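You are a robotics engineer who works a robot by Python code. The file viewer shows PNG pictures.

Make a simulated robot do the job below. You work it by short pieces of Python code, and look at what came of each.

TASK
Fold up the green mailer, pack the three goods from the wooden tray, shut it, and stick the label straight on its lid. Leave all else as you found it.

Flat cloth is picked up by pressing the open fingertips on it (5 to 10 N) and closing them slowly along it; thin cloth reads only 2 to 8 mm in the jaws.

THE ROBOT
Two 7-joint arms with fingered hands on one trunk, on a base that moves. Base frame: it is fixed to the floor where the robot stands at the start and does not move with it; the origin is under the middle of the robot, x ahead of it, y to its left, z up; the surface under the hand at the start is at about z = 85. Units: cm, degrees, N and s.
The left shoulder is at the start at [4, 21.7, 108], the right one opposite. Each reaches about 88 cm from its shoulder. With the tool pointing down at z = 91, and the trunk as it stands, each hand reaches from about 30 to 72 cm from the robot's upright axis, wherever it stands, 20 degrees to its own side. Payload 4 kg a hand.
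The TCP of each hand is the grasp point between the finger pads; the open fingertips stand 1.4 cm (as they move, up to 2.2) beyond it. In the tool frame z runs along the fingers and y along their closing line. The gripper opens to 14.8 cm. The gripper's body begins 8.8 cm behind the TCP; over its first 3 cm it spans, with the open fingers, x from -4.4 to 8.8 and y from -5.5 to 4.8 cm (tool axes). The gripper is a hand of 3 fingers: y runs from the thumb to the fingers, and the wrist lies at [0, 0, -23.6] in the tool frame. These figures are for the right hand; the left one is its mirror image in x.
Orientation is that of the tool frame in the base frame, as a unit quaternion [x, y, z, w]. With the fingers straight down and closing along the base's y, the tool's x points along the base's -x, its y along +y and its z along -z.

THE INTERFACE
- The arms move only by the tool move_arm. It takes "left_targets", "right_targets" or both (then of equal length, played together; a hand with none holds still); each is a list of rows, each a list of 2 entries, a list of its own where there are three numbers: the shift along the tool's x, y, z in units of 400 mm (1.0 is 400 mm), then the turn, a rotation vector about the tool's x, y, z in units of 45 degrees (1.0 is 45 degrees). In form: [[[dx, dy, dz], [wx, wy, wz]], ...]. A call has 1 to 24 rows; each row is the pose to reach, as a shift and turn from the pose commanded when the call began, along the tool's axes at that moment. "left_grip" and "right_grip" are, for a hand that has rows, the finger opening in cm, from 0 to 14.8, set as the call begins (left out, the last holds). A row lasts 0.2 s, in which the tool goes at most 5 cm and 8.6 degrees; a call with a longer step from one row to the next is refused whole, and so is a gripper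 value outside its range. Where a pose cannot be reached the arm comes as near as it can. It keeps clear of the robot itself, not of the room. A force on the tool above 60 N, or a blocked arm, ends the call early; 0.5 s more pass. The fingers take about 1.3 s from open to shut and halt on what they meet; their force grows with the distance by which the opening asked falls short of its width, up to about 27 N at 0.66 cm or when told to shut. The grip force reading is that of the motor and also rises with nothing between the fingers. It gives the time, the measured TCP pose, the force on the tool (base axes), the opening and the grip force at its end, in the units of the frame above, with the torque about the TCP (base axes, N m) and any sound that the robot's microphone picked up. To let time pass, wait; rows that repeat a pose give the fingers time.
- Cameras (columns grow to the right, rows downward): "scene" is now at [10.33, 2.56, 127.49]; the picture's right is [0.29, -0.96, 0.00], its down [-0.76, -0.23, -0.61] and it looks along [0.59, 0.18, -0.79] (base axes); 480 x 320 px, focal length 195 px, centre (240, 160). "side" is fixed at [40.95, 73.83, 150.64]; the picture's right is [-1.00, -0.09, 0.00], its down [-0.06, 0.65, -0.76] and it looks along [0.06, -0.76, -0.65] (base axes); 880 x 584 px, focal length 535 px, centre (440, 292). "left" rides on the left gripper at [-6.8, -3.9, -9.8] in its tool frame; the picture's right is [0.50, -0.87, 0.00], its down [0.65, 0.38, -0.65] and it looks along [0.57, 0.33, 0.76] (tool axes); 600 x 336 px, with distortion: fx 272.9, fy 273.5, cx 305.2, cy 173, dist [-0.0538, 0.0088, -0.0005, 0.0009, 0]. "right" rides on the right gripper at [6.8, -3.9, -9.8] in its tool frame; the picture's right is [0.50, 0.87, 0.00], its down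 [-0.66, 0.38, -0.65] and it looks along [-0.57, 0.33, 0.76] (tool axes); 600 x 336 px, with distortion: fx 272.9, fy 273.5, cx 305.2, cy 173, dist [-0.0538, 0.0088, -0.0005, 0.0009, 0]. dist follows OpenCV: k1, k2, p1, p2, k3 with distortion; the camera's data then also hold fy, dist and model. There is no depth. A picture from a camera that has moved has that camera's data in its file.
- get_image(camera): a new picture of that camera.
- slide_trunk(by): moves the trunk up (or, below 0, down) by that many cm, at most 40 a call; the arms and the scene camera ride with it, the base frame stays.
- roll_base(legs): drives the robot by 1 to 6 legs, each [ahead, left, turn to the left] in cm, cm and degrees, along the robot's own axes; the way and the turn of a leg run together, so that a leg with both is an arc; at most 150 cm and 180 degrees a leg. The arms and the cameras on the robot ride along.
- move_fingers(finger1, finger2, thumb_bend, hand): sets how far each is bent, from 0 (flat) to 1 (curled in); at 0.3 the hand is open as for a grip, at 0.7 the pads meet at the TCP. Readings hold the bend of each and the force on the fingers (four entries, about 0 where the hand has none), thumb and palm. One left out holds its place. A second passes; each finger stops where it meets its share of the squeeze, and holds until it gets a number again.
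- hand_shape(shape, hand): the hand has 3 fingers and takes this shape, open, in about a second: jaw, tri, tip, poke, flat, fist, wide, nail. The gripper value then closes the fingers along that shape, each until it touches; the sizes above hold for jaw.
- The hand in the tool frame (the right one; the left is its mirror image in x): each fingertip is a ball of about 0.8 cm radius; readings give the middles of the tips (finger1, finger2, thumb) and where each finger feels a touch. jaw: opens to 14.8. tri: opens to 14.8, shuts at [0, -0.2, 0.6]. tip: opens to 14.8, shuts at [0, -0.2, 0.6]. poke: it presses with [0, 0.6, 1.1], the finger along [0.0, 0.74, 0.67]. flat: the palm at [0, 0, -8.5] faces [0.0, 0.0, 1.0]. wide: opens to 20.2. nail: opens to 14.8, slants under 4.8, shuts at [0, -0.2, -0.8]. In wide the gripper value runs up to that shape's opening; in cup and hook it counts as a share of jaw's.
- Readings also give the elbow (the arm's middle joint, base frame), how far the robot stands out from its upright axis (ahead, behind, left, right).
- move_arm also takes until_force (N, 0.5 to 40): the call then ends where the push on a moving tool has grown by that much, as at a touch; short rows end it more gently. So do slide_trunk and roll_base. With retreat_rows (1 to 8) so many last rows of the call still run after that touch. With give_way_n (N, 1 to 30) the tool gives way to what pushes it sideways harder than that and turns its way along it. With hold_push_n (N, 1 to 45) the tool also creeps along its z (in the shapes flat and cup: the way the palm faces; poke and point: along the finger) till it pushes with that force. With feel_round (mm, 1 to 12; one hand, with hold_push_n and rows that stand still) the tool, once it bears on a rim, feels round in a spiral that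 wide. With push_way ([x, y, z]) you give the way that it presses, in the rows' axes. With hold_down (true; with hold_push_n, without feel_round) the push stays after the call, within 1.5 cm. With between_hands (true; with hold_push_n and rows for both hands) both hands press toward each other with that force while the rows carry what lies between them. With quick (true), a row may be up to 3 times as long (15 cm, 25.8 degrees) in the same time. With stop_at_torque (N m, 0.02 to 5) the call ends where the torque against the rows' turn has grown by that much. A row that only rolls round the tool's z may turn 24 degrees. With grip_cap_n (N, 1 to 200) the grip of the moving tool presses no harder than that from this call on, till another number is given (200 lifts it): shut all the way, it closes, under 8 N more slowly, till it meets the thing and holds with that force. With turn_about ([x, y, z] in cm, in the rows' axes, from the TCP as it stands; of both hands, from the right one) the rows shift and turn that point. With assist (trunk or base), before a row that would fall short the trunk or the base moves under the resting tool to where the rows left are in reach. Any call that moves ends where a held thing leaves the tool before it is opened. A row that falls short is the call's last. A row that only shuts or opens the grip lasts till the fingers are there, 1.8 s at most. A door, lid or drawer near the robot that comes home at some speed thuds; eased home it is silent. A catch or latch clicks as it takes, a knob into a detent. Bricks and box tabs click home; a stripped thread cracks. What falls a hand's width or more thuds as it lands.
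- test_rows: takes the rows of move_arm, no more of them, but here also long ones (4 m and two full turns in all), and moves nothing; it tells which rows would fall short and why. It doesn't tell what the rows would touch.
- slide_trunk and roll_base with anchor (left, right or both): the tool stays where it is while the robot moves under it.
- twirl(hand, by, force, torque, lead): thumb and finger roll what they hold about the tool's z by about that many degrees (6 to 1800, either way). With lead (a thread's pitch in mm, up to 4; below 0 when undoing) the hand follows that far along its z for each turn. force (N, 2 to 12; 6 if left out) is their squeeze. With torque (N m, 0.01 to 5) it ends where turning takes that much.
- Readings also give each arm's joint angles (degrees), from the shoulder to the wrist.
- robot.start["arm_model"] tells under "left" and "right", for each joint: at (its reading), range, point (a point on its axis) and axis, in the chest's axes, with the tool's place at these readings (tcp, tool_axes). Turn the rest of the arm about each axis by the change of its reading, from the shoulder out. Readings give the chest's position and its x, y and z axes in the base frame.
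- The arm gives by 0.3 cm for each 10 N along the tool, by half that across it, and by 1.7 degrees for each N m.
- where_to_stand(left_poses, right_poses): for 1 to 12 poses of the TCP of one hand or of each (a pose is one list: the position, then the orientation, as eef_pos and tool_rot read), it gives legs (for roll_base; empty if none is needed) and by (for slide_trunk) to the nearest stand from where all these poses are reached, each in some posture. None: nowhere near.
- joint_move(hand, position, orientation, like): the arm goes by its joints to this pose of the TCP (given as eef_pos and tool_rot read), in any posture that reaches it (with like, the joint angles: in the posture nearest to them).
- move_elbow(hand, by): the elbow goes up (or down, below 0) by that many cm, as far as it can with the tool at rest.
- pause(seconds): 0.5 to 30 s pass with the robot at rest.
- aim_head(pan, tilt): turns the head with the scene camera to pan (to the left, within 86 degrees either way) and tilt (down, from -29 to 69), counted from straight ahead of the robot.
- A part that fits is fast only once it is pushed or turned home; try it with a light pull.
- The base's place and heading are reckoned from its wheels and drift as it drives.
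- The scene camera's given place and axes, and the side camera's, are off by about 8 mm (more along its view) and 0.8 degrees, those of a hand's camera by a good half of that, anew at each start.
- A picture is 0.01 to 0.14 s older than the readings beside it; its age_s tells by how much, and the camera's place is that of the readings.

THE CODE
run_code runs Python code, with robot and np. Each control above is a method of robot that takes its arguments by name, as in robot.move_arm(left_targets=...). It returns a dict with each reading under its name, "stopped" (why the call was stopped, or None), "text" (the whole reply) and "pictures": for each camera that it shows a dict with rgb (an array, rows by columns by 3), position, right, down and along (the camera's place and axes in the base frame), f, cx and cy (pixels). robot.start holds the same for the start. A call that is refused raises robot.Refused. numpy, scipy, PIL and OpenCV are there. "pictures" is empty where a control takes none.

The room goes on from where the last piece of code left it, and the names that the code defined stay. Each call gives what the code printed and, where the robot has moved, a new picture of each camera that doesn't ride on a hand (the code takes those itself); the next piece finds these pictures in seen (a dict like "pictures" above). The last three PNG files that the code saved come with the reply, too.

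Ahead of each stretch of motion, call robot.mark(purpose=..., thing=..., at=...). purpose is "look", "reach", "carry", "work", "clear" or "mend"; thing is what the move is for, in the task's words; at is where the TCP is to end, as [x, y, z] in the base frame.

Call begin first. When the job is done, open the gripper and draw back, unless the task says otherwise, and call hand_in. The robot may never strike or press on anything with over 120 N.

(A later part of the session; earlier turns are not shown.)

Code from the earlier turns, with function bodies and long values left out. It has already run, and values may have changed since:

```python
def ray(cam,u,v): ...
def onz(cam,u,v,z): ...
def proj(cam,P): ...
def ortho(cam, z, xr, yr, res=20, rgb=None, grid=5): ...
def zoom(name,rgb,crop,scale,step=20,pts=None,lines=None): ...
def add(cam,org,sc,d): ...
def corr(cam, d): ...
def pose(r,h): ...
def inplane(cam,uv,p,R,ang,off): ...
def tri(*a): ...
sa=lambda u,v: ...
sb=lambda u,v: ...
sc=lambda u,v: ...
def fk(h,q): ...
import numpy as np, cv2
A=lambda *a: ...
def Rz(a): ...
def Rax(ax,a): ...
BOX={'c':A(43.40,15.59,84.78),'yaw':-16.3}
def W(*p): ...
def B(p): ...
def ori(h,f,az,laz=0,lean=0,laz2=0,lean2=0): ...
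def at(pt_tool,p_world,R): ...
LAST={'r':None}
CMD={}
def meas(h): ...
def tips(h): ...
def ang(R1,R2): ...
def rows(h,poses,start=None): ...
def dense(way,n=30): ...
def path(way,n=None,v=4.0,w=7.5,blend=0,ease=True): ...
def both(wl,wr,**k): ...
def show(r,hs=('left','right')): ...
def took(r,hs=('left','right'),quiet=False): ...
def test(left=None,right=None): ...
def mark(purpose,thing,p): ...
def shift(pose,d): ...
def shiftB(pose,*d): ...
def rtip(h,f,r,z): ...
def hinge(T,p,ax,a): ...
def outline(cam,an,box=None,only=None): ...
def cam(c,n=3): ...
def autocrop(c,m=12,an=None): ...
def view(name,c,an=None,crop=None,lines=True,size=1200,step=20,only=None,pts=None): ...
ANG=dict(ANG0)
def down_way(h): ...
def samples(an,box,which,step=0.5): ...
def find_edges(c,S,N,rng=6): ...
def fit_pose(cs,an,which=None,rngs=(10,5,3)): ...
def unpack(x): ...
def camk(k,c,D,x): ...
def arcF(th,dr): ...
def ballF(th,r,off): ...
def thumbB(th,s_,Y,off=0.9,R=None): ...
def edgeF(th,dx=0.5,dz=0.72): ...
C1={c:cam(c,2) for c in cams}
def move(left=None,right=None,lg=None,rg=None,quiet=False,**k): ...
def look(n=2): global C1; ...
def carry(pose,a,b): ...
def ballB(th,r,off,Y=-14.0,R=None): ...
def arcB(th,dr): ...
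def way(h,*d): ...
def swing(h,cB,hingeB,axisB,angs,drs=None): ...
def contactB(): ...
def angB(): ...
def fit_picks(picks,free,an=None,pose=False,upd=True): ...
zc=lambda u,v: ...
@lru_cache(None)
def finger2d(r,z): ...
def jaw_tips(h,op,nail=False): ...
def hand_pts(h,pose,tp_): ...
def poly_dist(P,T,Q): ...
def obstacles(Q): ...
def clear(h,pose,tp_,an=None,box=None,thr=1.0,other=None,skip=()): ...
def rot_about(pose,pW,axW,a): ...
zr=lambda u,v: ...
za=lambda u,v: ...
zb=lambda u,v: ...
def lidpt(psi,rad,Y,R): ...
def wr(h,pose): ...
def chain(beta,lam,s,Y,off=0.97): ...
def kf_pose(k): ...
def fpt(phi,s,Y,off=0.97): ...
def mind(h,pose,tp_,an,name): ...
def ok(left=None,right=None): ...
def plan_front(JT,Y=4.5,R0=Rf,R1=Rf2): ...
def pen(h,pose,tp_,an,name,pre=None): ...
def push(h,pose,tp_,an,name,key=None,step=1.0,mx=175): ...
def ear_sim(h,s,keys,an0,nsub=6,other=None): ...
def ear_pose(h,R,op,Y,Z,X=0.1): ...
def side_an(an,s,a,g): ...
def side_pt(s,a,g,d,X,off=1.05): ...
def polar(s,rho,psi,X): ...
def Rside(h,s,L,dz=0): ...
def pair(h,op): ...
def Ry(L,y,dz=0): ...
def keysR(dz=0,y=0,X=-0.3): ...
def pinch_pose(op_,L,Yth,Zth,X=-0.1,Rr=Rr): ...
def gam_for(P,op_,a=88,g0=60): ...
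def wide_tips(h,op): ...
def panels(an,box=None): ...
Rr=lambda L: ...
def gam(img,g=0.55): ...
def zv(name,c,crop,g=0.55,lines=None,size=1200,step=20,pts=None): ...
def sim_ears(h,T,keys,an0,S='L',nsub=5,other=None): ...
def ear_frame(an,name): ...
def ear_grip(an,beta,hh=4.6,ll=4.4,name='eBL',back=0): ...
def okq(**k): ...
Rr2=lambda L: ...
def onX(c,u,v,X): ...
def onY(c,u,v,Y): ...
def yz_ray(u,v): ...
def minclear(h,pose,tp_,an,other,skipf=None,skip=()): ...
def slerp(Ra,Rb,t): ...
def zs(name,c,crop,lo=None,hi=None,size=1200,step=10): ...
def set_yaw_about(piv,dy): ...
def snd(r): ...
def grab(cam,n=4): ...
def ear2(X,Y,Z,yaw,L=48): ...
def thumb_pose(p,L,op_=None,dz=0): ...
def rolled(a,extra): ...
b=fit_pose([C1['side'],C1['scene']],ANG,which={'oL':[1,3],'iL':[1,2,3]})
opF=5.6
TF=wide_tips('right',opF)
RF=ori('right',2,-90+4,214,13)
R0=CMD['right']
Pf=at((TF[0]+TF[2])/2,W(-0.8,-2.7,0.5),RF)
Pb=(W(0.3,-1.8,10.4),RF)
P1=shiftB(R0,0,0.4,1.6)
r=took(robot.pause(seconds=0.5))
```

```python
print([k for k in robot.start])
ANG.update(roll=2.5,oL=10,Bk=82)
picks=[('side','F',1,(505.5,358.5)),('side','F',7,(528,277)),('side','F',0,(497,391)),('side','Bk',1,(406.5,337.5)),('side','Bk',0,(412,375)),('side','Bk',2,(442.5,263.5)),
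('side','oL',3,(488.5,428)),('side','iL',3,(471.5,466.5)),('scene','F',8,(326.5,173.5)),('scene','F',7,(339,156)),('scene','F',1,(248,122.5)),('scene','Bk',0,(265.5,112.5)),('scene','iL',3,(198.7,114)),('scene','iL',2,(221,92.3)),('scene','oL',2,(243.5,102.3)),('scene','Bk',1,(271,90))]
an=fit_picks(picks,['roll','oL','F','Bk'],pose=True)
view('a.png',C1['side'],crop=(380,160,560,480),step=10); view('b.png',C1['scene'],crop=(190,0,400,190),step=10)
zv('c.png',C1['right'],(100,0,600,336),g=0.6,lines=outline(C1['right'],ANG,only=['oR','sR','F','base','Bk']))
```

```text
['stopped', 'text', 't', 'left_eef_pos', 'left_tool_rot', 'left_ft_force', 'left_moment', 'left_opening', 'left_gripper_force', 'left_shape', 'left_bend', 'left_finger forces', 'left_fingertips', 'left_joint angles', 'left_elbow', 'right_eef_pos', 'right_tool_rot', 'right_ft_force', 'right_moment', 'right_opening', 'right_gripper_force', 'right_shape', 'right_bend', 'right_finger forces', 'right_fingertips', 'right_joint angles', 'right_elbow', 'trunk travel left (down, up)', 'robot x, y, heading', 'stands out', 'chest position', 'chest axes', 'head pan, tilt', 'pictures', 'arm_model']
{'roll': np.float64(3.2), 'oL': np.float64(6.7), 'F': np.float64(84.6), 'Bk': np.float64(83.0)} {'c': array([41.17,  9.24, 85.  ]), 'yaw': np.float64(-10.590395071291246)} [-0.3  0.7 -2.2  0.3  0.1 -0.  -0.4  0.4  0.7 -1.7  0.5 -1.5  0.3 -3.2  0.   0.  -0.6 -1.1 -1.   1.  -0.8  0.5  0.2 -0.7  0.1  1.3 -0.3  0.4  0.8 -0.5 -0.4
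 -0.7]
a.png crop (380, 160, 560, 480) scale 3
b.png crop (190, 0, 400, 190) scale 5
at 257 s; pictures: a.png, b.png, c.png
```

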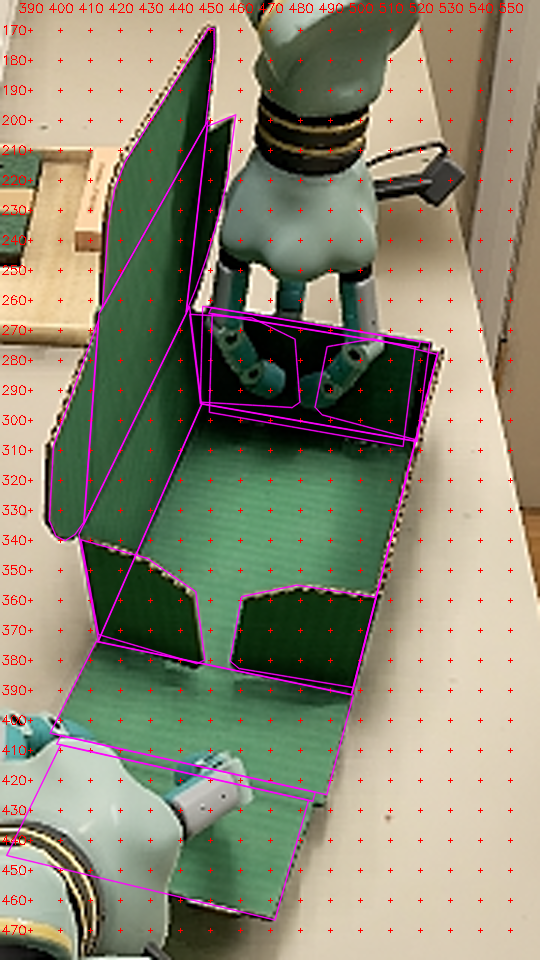

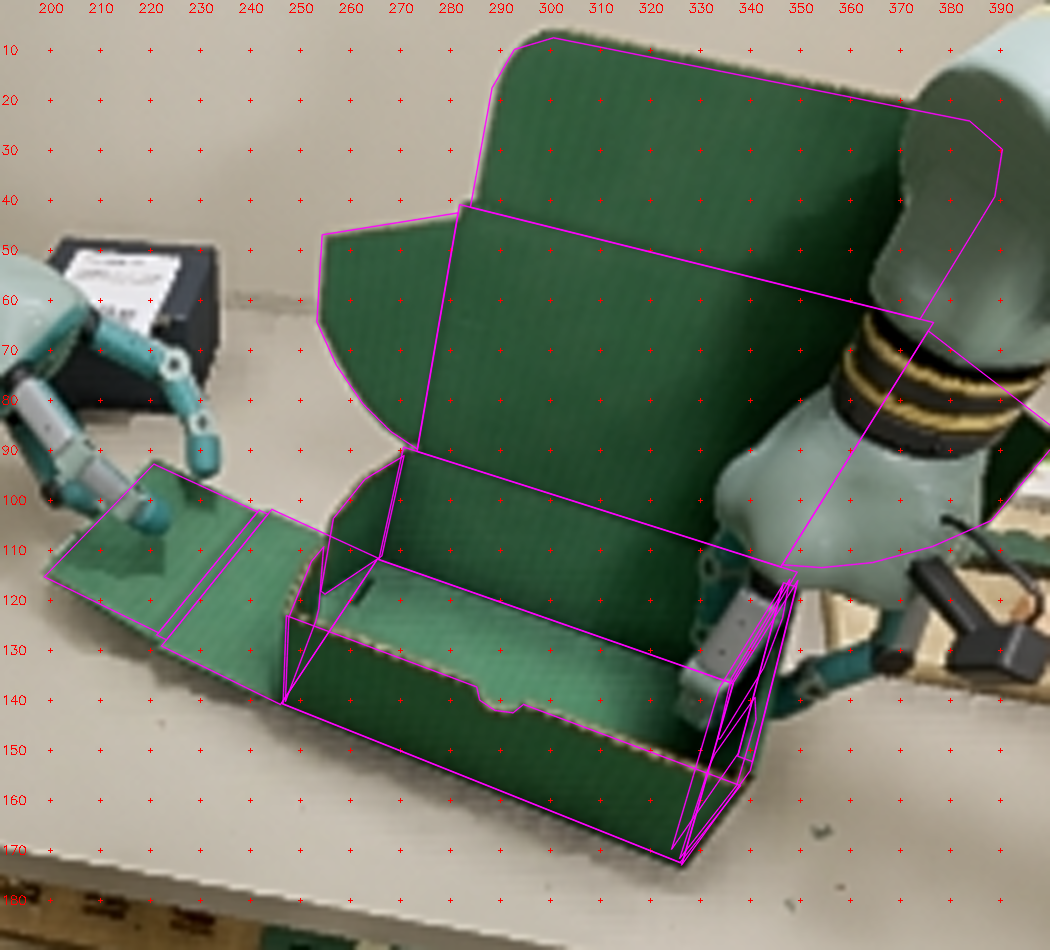

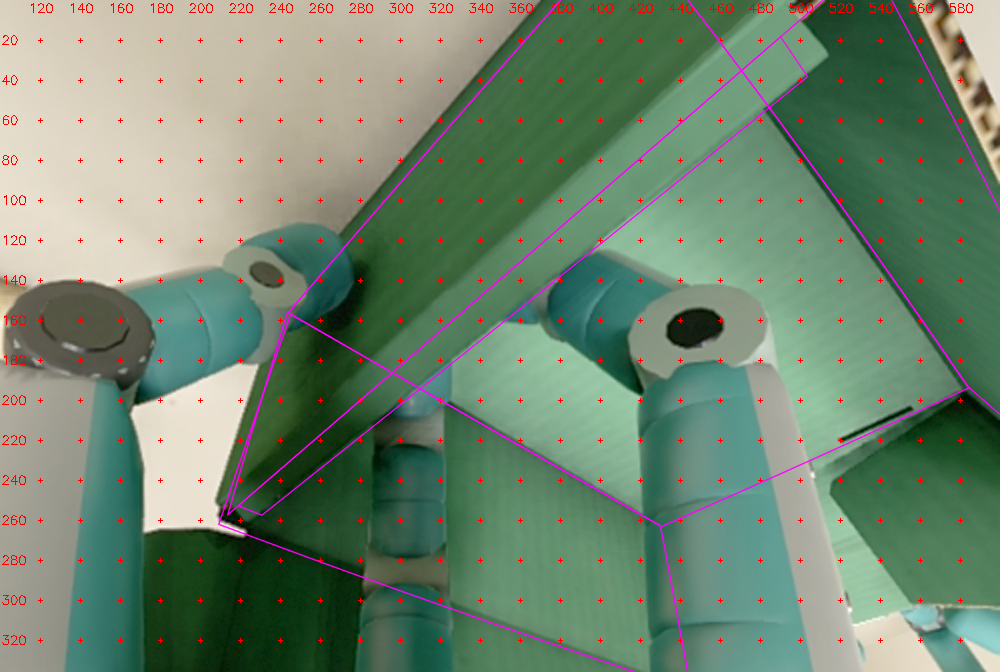

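```python
ANG.update(roll=0,oL=6,sR=62,iR=118)
oth=hand_pts('right',meas('right'),LAST['r']['right_fingertips'])
opL=10.0; TLp=wide_tips('left',opL); RLp=ori('left',1,-90,140,22)
Ppress=at(TLp[1],W(-4.9,-10.4,8.8),RLp)
print(clear('left',Ppress,TLp,ANG,thr=1.5,other=oth),wr('left',Ppress),ok(left=[Ppress]))
L0=CMD['left']
Lo=thumb_pose(W(0.8,25.4,1.4),50); Lo2=thumb_pose(W(0.8,28.3,1.5),50)
Lp1=path([L0,Lo,Lo2],n=4,blend=0.4)
La=shiftB(Lo2,0,0.3,4.5); Lb=(W(-3.5,15,14.5),slerp(Lo2[1],RLp,0.45)); Lc=shiftB(Ppress,-1.6,3.4,5.0); Ld=shiftB(Ppress,-0.3,0.3,1.5)
Lp2=path([Lo2,La,Lb,Lc,Ld],v=4.2,w=8,blend=2.0)
for i,P in enumerate(Lp2): print(i,B(P[0]).round(1),round(wr('left',P),1),clear('left',P,wide_tips('left',min(opL,4.6+2.2*i)),ANG,thr=1.3,other=oth))
print(ok(left=Lp1+Lp2))
```

```text
f1_tip/sR -0.0 f1_tip/iR -0.0 f1_tip/oR 0.3 f1_dist/iR 0.5 f1_dist/sR 0.5 f1_tip/eFR 0.6 f1_dist/oR 0.8 f1_tip/hand 1.0 f1_dist/eFR 1.1 f1_dist/hand 1.2 f0_tip/F 1.2 f0_dist/F 1.5 41.09393353555092 OK
0 [ 0.8 27.   6.4] 60.5 
1 [ 0.2 25.5  9.5] 59.1 
2 [-0.7 22.8 10.8] 56.6 
3 [-1.7 20.2 12. ] 54.2 
4 [-2.6 17.5 13.3] 51.9 
5 [-3.5 14.8 14.3] 49.7 
6 [-4.1 11.9 14.2] 47.5 
7 [-4.6  9.  13.9] 45.5 
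8 [-5.1  6.1 13.7] 43.7 
9 [-5.7  3.2 13.4] 42.1 
10 [-6.2  0.2 13.1] 40.7 
11 [-5.7 -2.9 11. ] 40.6 f1_tip/hand 1.2
12 [-5.2 -4.3  9.5] 41.1 f1_tip/hand 1.0 f1_dist/hand 1.2
OK
at 257 s; pictures: scene, side
```

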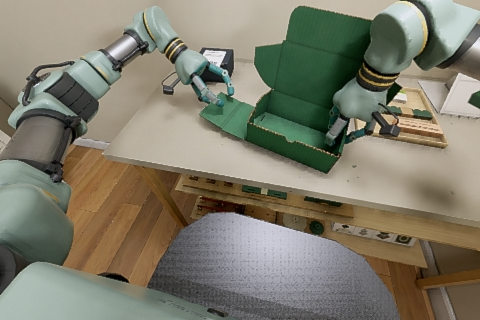

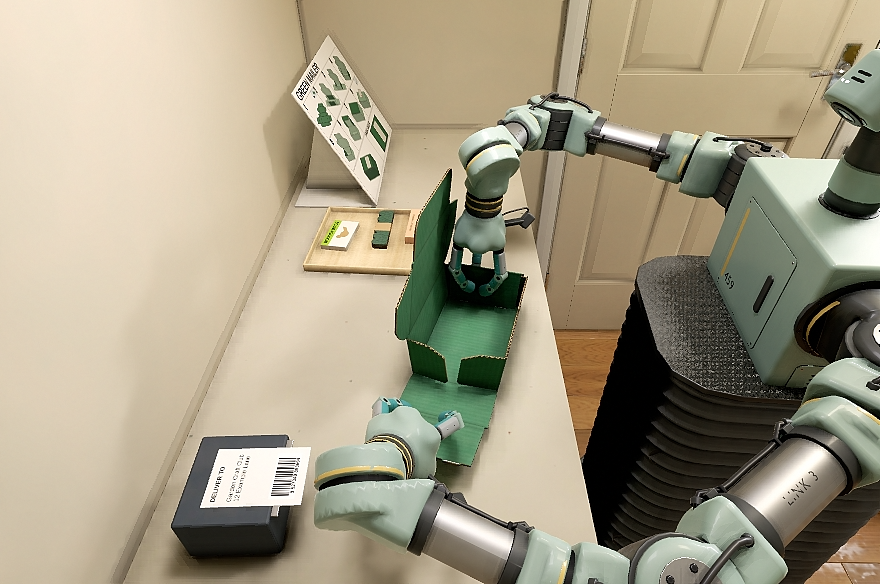

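```python
mark('mend','green mailer: top of right inner wall',Ld[0])
r=move(left=Lp1,quiet=True); snd(r)
if not r['stopped']:
    r=move(left=Lp2,lg=opL); snd(r)
show(r,('right',))
look(3)
b=fit_pose([C1['side'],C1['scene']],ANG,which={'oL':[1,3],'iL':[1,2,3]},rngs=(10,5,3))
view('a.png',C1['side'],crop=(350,160,560,490),step=10)
zv('b.png',C1['right'],(180,0,600,336),g=0.6,lines=outline(C1['right'],ANG,only=['oR','sR','F','base','Bk']))
zv('c.png',C1['left'],(200,80,480,280),g=0.45)
```

```text
['t: 258.7']
t 262.6 stopped: None
  left tcpB [-5.24 -4.35  9.61] F_B [ 0.04 -0.2   0.7 ] open 9.81 gf 0.1 ff [0.0, 0.0, 0.1, 0.1, 0.0, 0.0] q [96.5, 19.3, -76.8, 114.1, -126.1, 103.4, 82.7]
     tipsB [[-9.74, -1.94, 6.93], [-5.35, -10.16, 10.4], [-0.21, -1.54, 9.78]]
  + right_touch : [None, [-0.58, -0.07, 0.56], [-0.06, -1.62, 0.64]]
  + left joints allow a turn about the tool's z of : [260.0, -120.0]
   left err [-0.07 -0.02  0.15] 0.4 elbow [29.44, 40.25, 110.77]
['t: 262.6']
t 262.6 stopped: None
  right tcpB [ 1.48 -9.88  4.75] F_B [-0.41  0.02  0.4 ] open 2.32 gf 0.2 ff [0.1, 1.2, 0.1, 0.0, 0.9, 0.0] q [94.3, 28.0, -82.1, 99.9, -126.5, 117.2, 124.6]
     tipsB [[-0.58, -9.04, 4.11], [2.15, -9.1, 4.28], [1.79, -12.06, 4.04]]
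  + right_touch : [None, [-0.58, -0.07, 0.56], [-0.06, -1.62, 0.64]]
  + left joints allow a turn about the tool's z of : [260.0, -120.0]
fit [41.11  7.76 -9.32] n [47, 65] rms 1.31
a.png crop (350, 160, 560, 490) scale 3
at 263 s; pictures: scene, side, a.png, b.png, c.png
```

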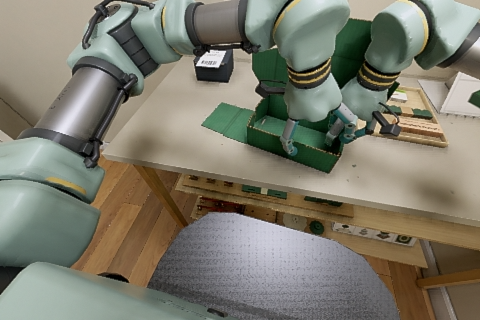

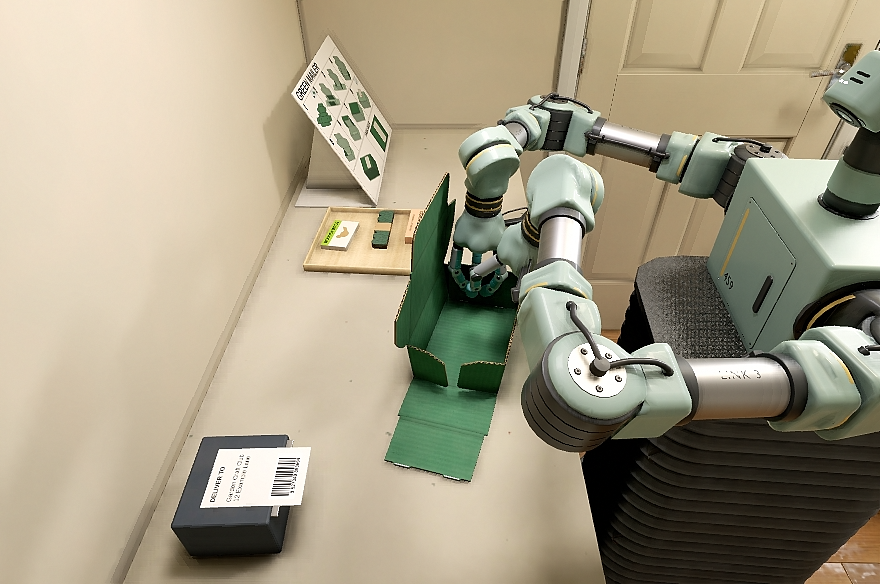

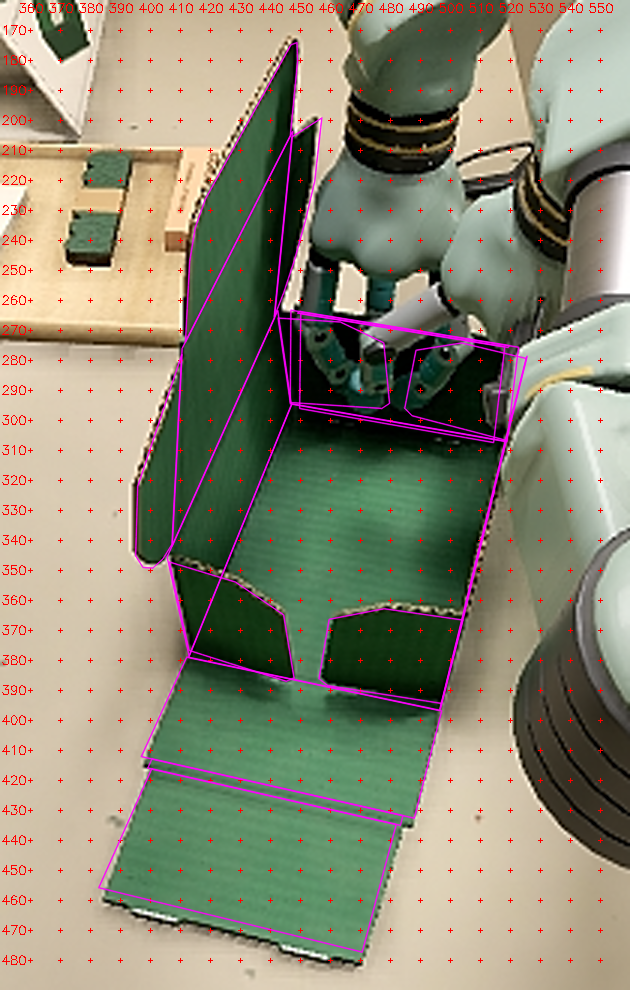

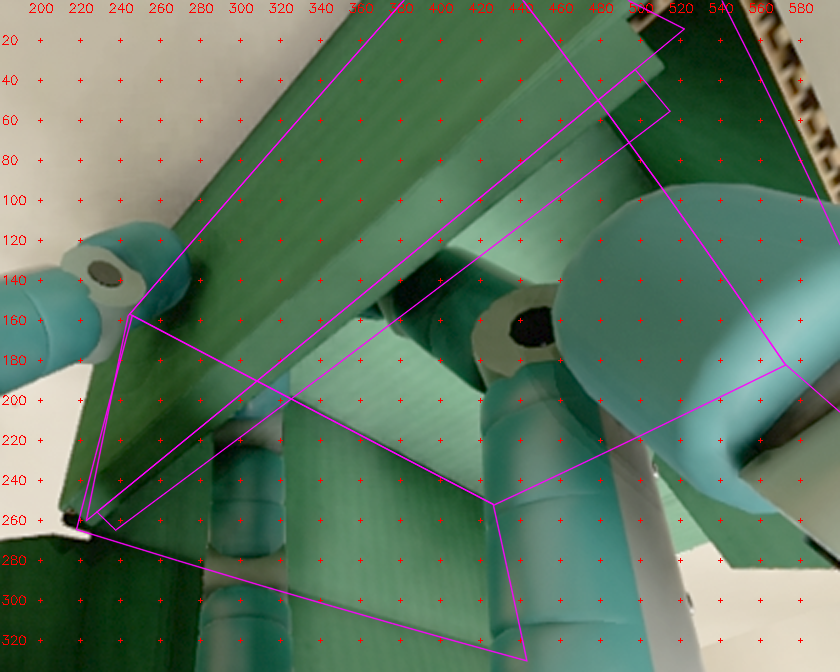

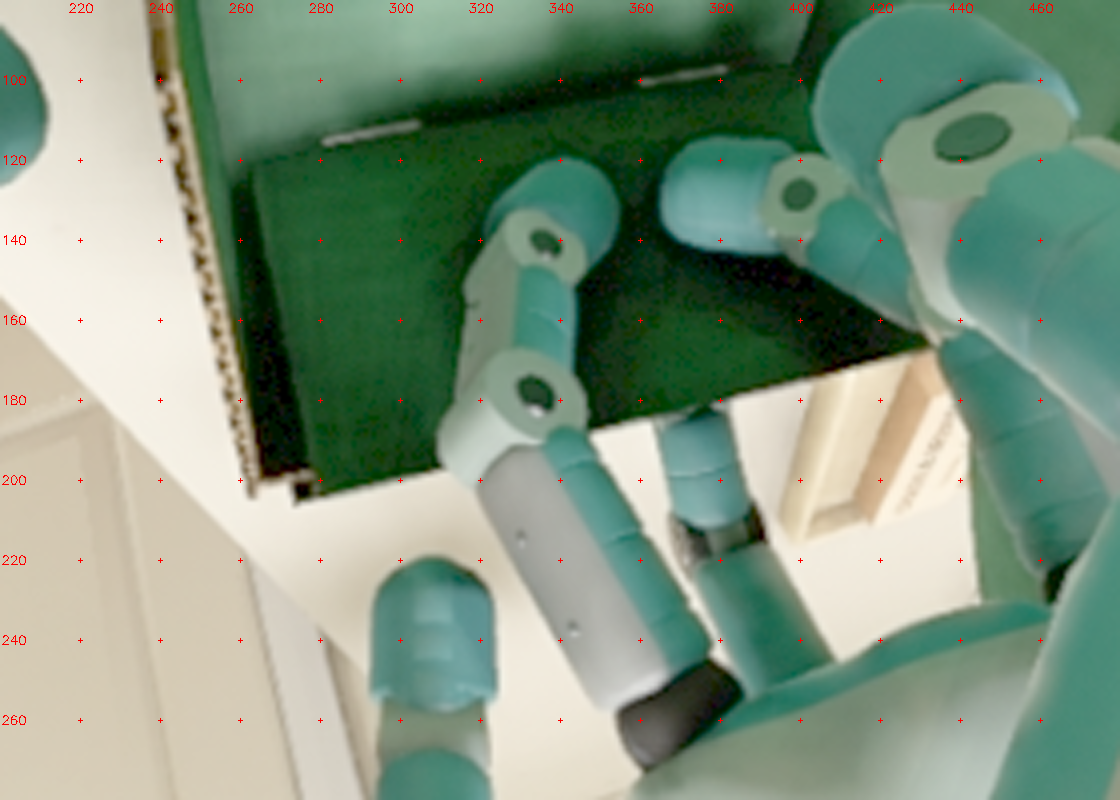

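```python
ANG.update(oL=0)
b=fit_pose([C1['side'],C1['scene']],ANG,which={'oL':[1,3],'iL':[1,2,3]},rngs=(10,5,3)); BOX.update(b)
CR=C1['right']
print('ridge',[B(onz(CR,u,v,85+7.95)).round(2) for u,v in [(225,261),(400,121),(512,33)]])
print('outer top',[B(onz(CR,u,v,85+7.55)).round(2) for u,v in [(210,254),(480,10)]],'bottom',[B(onz(CR,u,v,85.1)).round(2) for u,v in [(355,2),(268,110)]])
p_,R_=meas('right'); print([None if t is None else B(p_+R_@np.array(t)).round(2) for t in LAST['r']['right_touch']], B(tips('right')).round(2), B(tips('left')[1]))
CL=C1['left']
print('tabs',[B(onz(CL,u,v,85.35)).round(2) for u,v in [(281,115.5),(305,111),(360,101),(381,97.5)]])
print('top edge',[B(onz(CL,u,v,85+7.9)).round(2) for u,v in [(279,204.5),(350,186),(430,168)]])
```

```text
fit [ 41.     8.84 -10.92] n [61, 67] rms 0.58
ridge [array([  6.31, -10.46,   7.95]), array([ -3.4 , -10.48,   7.95]), array([ -6.3 , -10.43,   7.95])]
outer top [array([  6.88, -11.03,   7.55]), array([ -6.14, -11.14,   7.55])] bottom [array([ -4.06, -11.17,   0.1 ]), array([  3.  , -11.05,   0.1 ])]
[None, array([ 2.23, -9.4 ,  4.22]), array([  1.97, -11.  ,   4.03])] [[ -0.44  -8.62   4.11]
 [  2.29  -8.67   4.28]
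 [  1.95 -11.63   4.04]] [-5.2  -9.77 10.4 ]
tabs [array([-4.38, -8.98,  0.35]), array([-2.32, -8.95,  0.35]), array([ 2.68, -8.88,  0.35]), array([ 4.72, -8.88,  0.35])]
top edge [array([-6.37, -9.85,  7.9 ]), array([-1.19, -9.63,  7.9 ]), array([ 5.55, -9.82,  7.9 ])]
at 263 s; pictures: none, as the robot has not moved
```

```python
P0=meas('left'); CMD['left']=P0; tipnow=B(tips('left')[1])
Pt=shiftB(P0,-4.85-tipnow[0],-10.25-tipnow[1],8.9-tipnow[2]); Pe=shiftB(Pt,-0.05,0.12,-0.95)
mark('work','green mailer: top of right inner wall',Pe[0])
r=move(left=path([P0,Pt],n=2)+path([Pt,Pe],n=3,ease=False)); snd(r)
CMD['left']=Pe
show(r,('right',))
CL=cam('left',4); CR=cam('right',4)
zv('b.png',CR,(180,0,600,336),g=0.6); zv('c.png',CL,(200,90,480,290),g=0.45); zs('a.png',CR,(195,235,255,280),lo=0,hi=200,step=5)
```

```text
t 264.2 stopped: None
  left tcpB [-4.96 -4.37  7.58] F_B [ 0.02 -0.1   4.8 ] open 10.02 gf 0.0 ff [0.0, 5.3, 0.0, 0.0, 0.0, 0.0] q [93.8, 19.2, -78.0, 114.8, -128.4, 101.5, 84.0]
     tipsB [[-9.48, -2.02, 4.88], [-4.81, -10.38, 8.7], [0.05, -1.54, 7.72]]
  + left_touch : [None, [5.11, 3.04, 1.17], None]
  + right_touch : [None, [-0.63, -0.19, 0.49], [-0.06, -1.57, 0.57]]
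  + left joints allow a turn about the tool's z of : [270.0, -110.0]
   left err [-0.14 -0.05  0.42] 0.6 elbow [29.6, 40.09, 108.96]
['t: 264.2']
t 264.2 stopped: None
  right tcpB [ 1.61 -9.45  4.75] F_B [ 0.35 -0.24  1.  ] open 2.32 gf 0.2 ff [0.2, 1.0, 0.0, 0.0, 0.8, 0.0] q [94.3, 28.0, -82.1, 99.8, -126.5, 117.2, 124.5]
     tipsB [[-0.45, -8.62, 4.11], [2.28, -8.67, 4.28], [1.96, -11.65, 4.04]]
  + left_touch : [None, [5.11, 3.04, 1.17], None]
  + right_touch : [None, [-0.63, -0.19, 0.49], [-0.06, -1.57, 0.57]]
  + left joints allow a turn about the tool's z of : [270.0, -110.0]
at 264 s; pictures: scene, side, b.png, c.png, a.png
```

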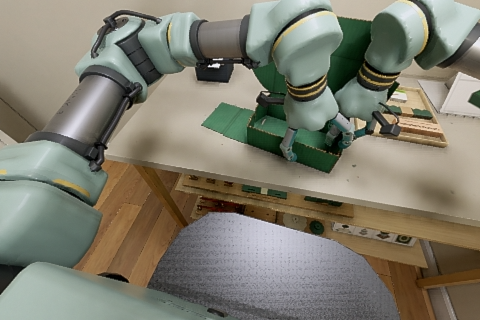

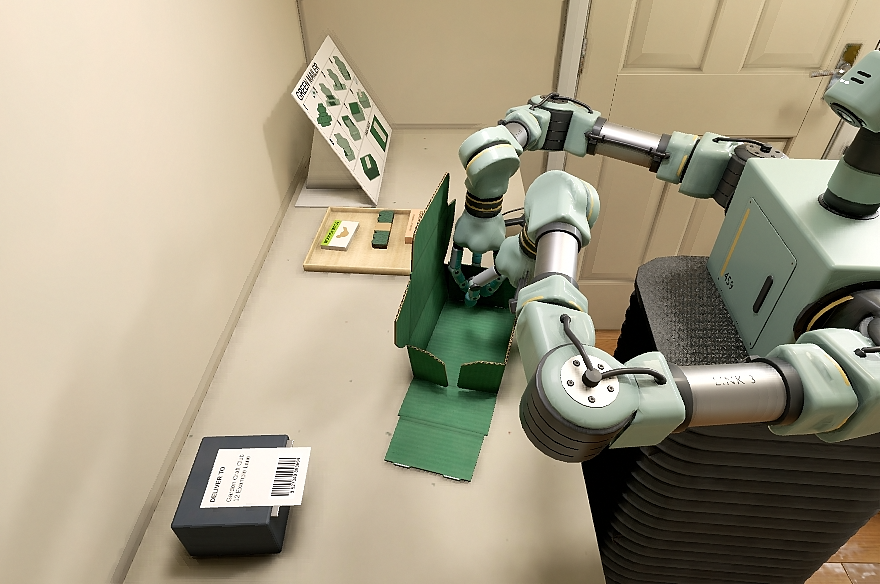

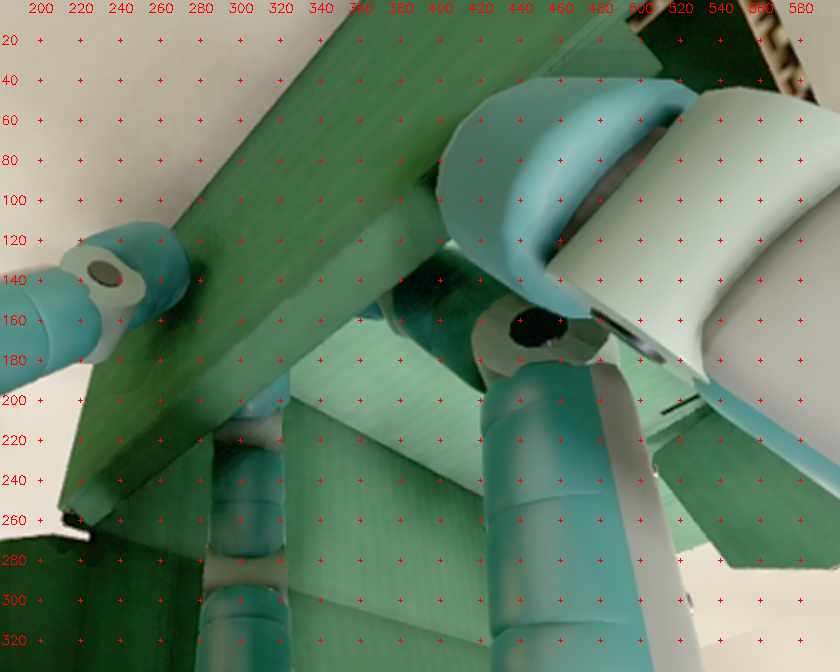

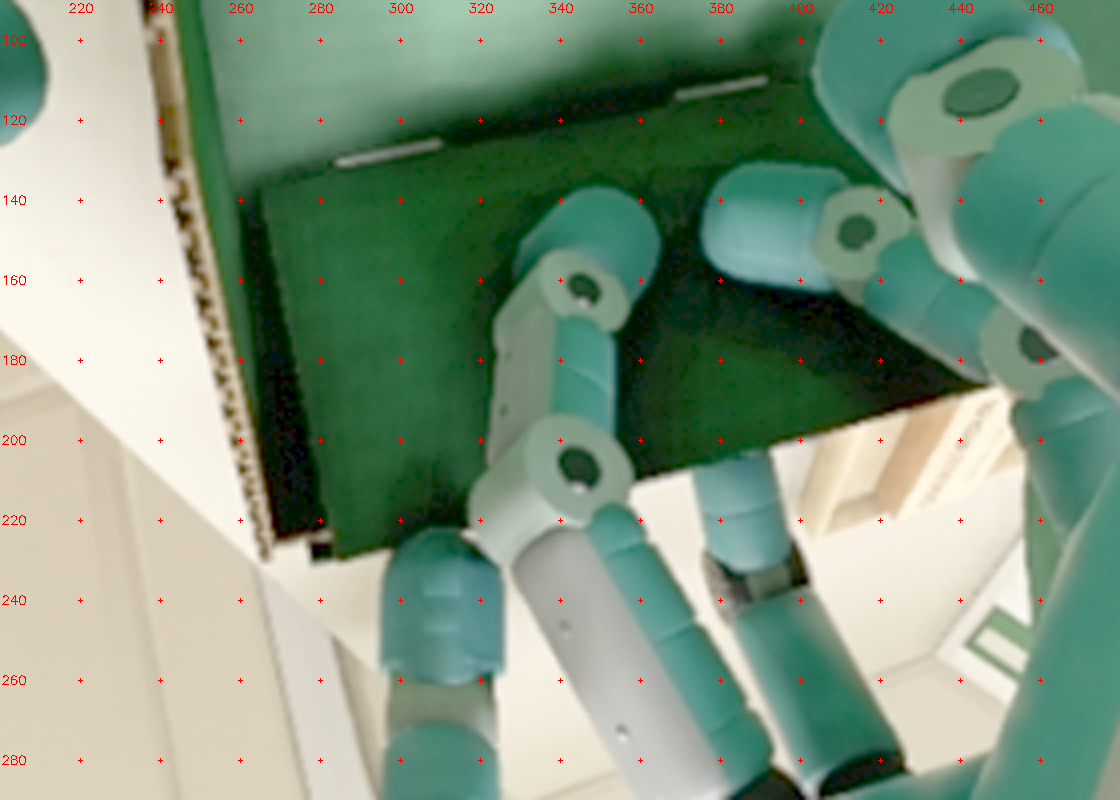

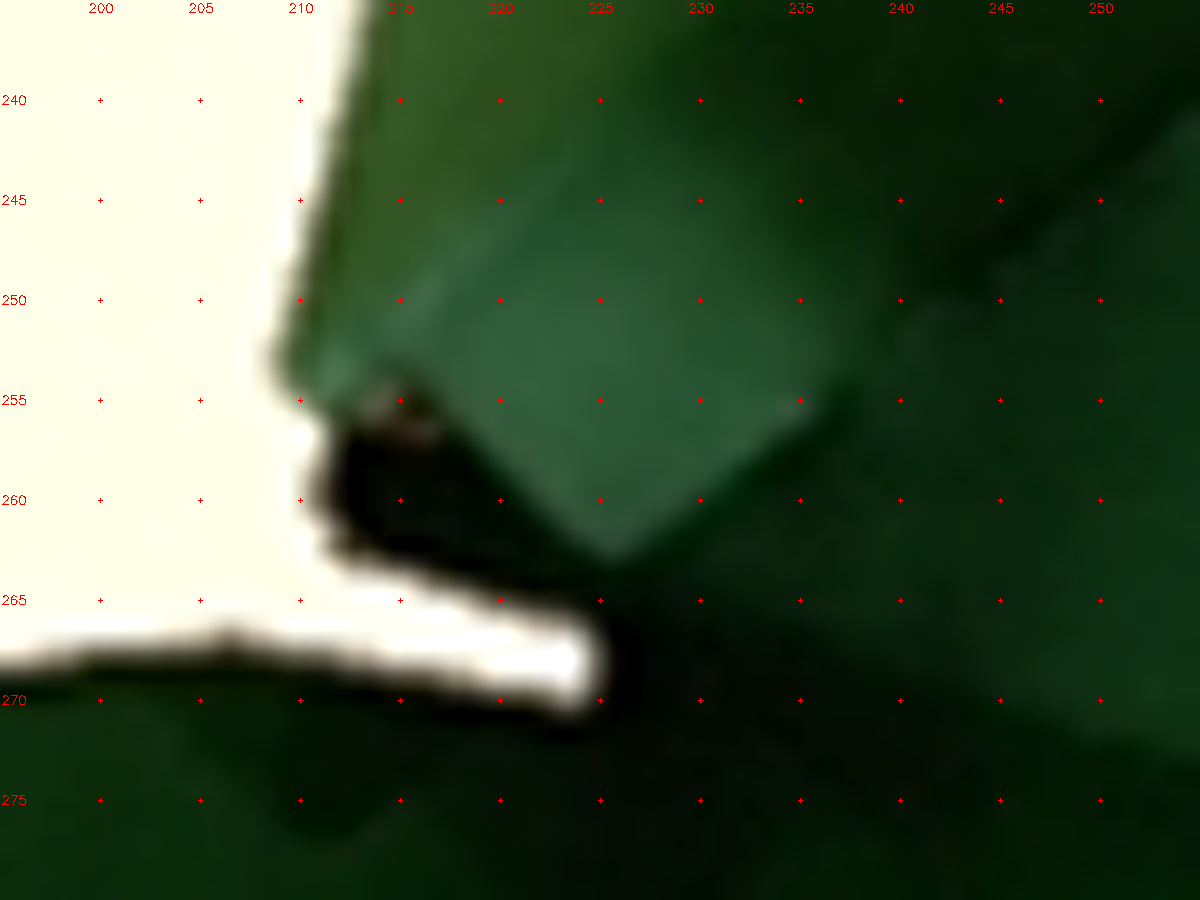

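```python
R0=meas('right'); CMD['right']=R0
PRc=shiftB(R0,-0.2,-0.72,-0.6)
Pe1=shiftB(Pe,0,0.05,-0.25)
mark('work','green mailer: right inner wall tabs',PRc[0])
Rp=path([R0,PRc],n=5,ease=False)+[PRc]*5
r=move(right=Rp,left=[Pe]*2+[Pe1]*8,rg=0.0,grip_cap_n=10); snd(r)
if not r['stopped']: CMD['left']=Pe1; CMD['right']=PRc
CL=cam('left',4); CR=cam('right',4)
zv('b.png',CR,(180,0,600,336),g=0.6); zv('c.png',CL,(200,90,480,290),g=0.45); zs('a.png',CR,(195,255,255,300),lo=0,hi=200,step=5)
```

```text
t 266.6 stopped: None
  left tcpB [-4.86 -4.27  7.4 ] F_B [-0.38 -1.7   9.  ] open 10.11 gf 0.1 ff [0.1, 10.0, 0.0, 0.0, 0.0, 0.0] q [93.4, 19.4, -77.7, 115.0, -128.5, 101.0, 84.2]
     tipsB [[-9.37, -1.95, 4.65], [-5.0, -10.14, 8.4], [0.16, -1.44, 7.52]]
  right tcpB [ 1.6  -9.91  4.36] F_B [3.   3.43 5.3 ] open 1.69 gf 9.9 ff [0.0, 12.1, 0.0, 0.0, 6.8, 0.1] q [93.8, 29.0, -82.1, 100.9, -126.8, 116.8, 124.8]
     tipsB [[0.6, -9.5, 4.0], [1.75, -9.56, 4.08], [1.82, -11.46, 3.73]]
  + left_mean force : [0.33, -1.38, 9.18]
  + left_touch : [None, [4.98, 3.22, 1.36], None]
  + right_mean force : [3.96, 2.21, 5.48]
  + right_touch : [None, [0.13, 0.04, 0.17], [-0.13, -1.2, 0.59]]
  + left joints allow a turn about the tool's z of : [270.0, -110.0]
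  + right joints allow a turn about the tool's z of : [70.0, -300.0]
   left err [-0.03 -0.    0.49] 1.4 elbow [29.71, 40.38, 108.59]
   right err [0.19 0.26 0.21] 0.4 elbow [27.71, -27.72, 108.57]
['t: 266.6']
at 267 s; pictures: scene, side, b.png, c.png, a.png
```

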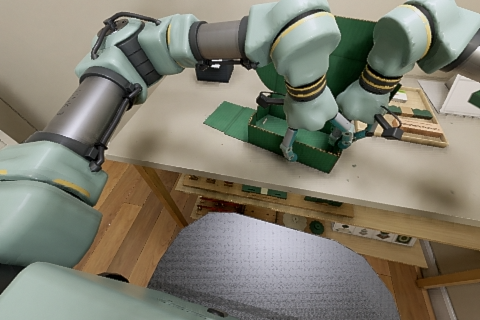

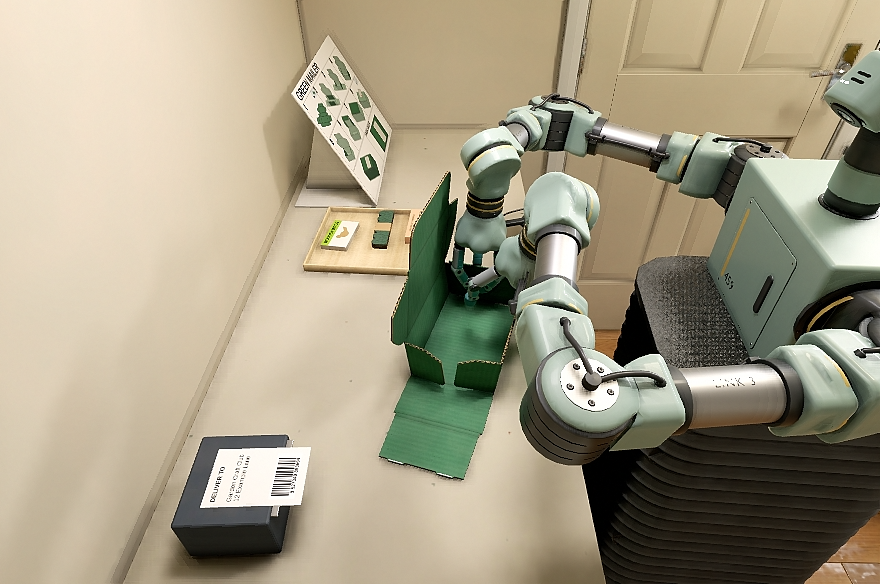

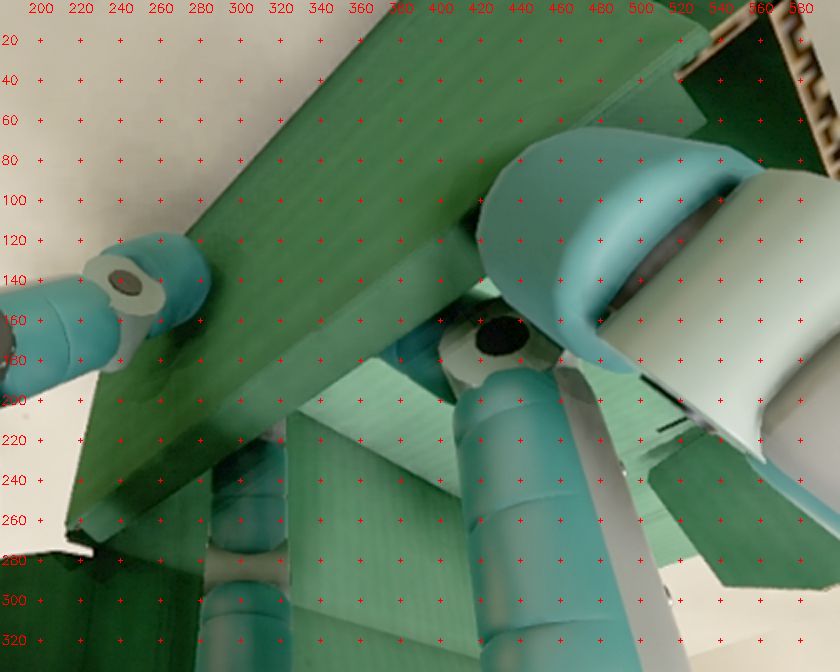

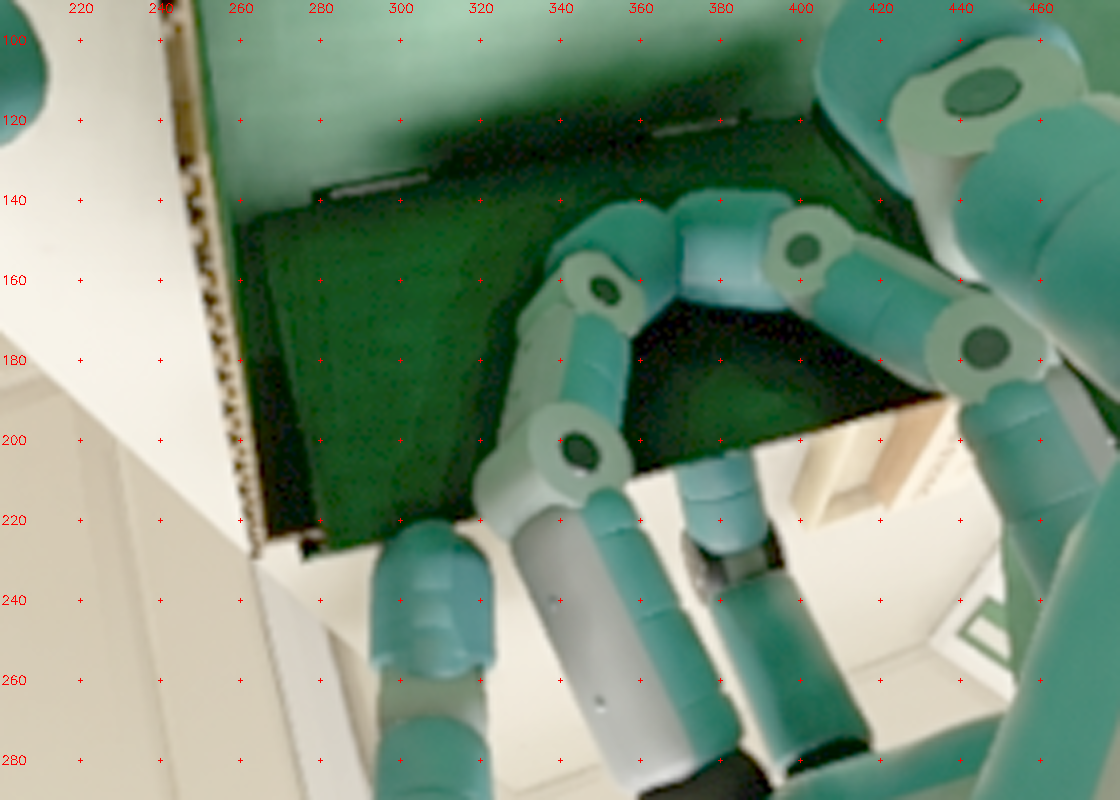

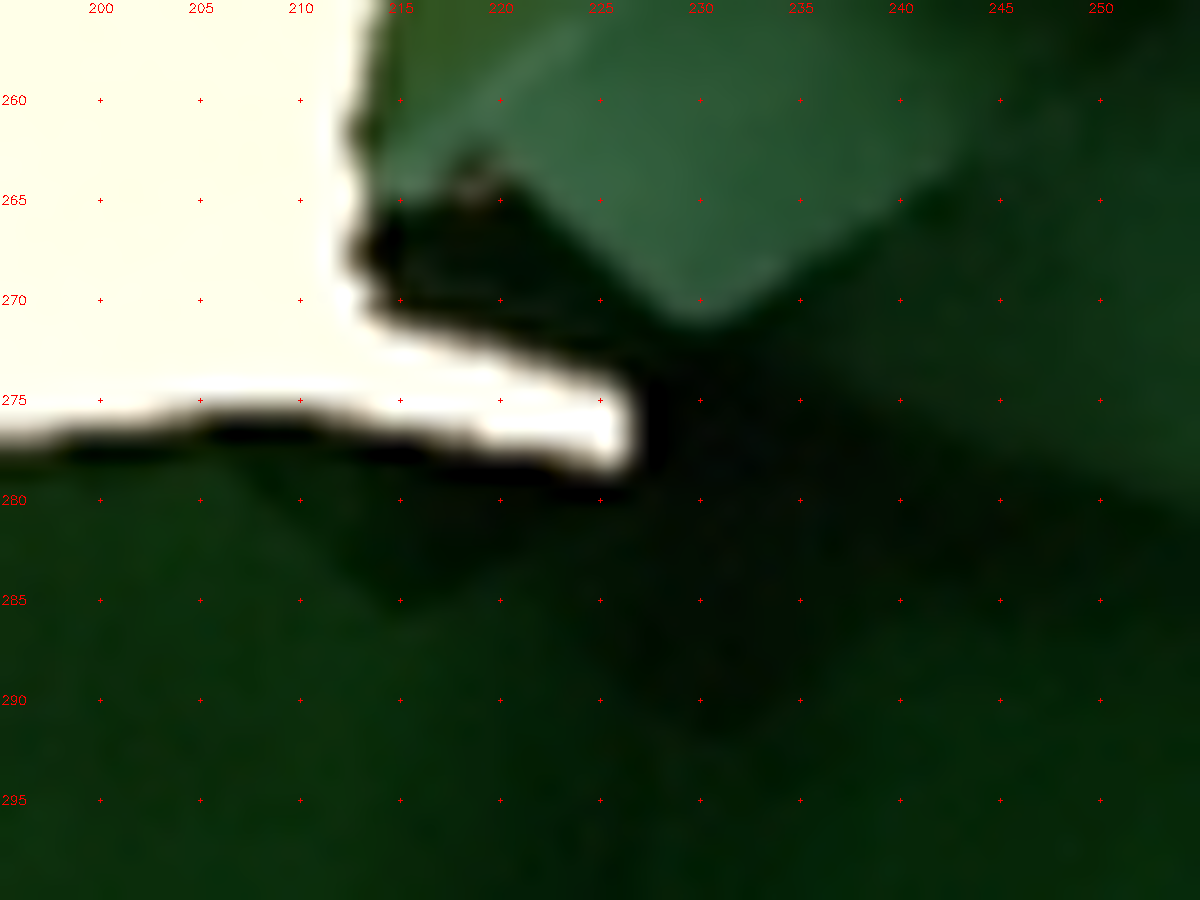

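```python
CL=cam('left',16); CR=cam('right',8)
zs('a.png',CL,(268,122,322,152),lo=0,hi=90,step=2)
zs('b.png',CL,(352,108,400,134),lo=0,hi=70,step=2)
for n,uv,X in [('oTopBack',(212.5,262),6.85),('sStart',(220,262.7),6.15),('sEnd',(230,271.5),6.15)]:
    print(n,onX(CR,*uv,X).round(2))
print(B(CL['position']))
zs('c.png',CL,(255,205,300,240),lo=0,hi=220,step=2)
```

```text
oTopBack [  6.85 -11.47   7.47]
sStart [  6.15 -11.38   7.75]
sEnd [  6.15 -10.84   8.  ]
[-7.6   6.2  14.61]
at 267 s; pictures: a.png, b.png, c.png
```

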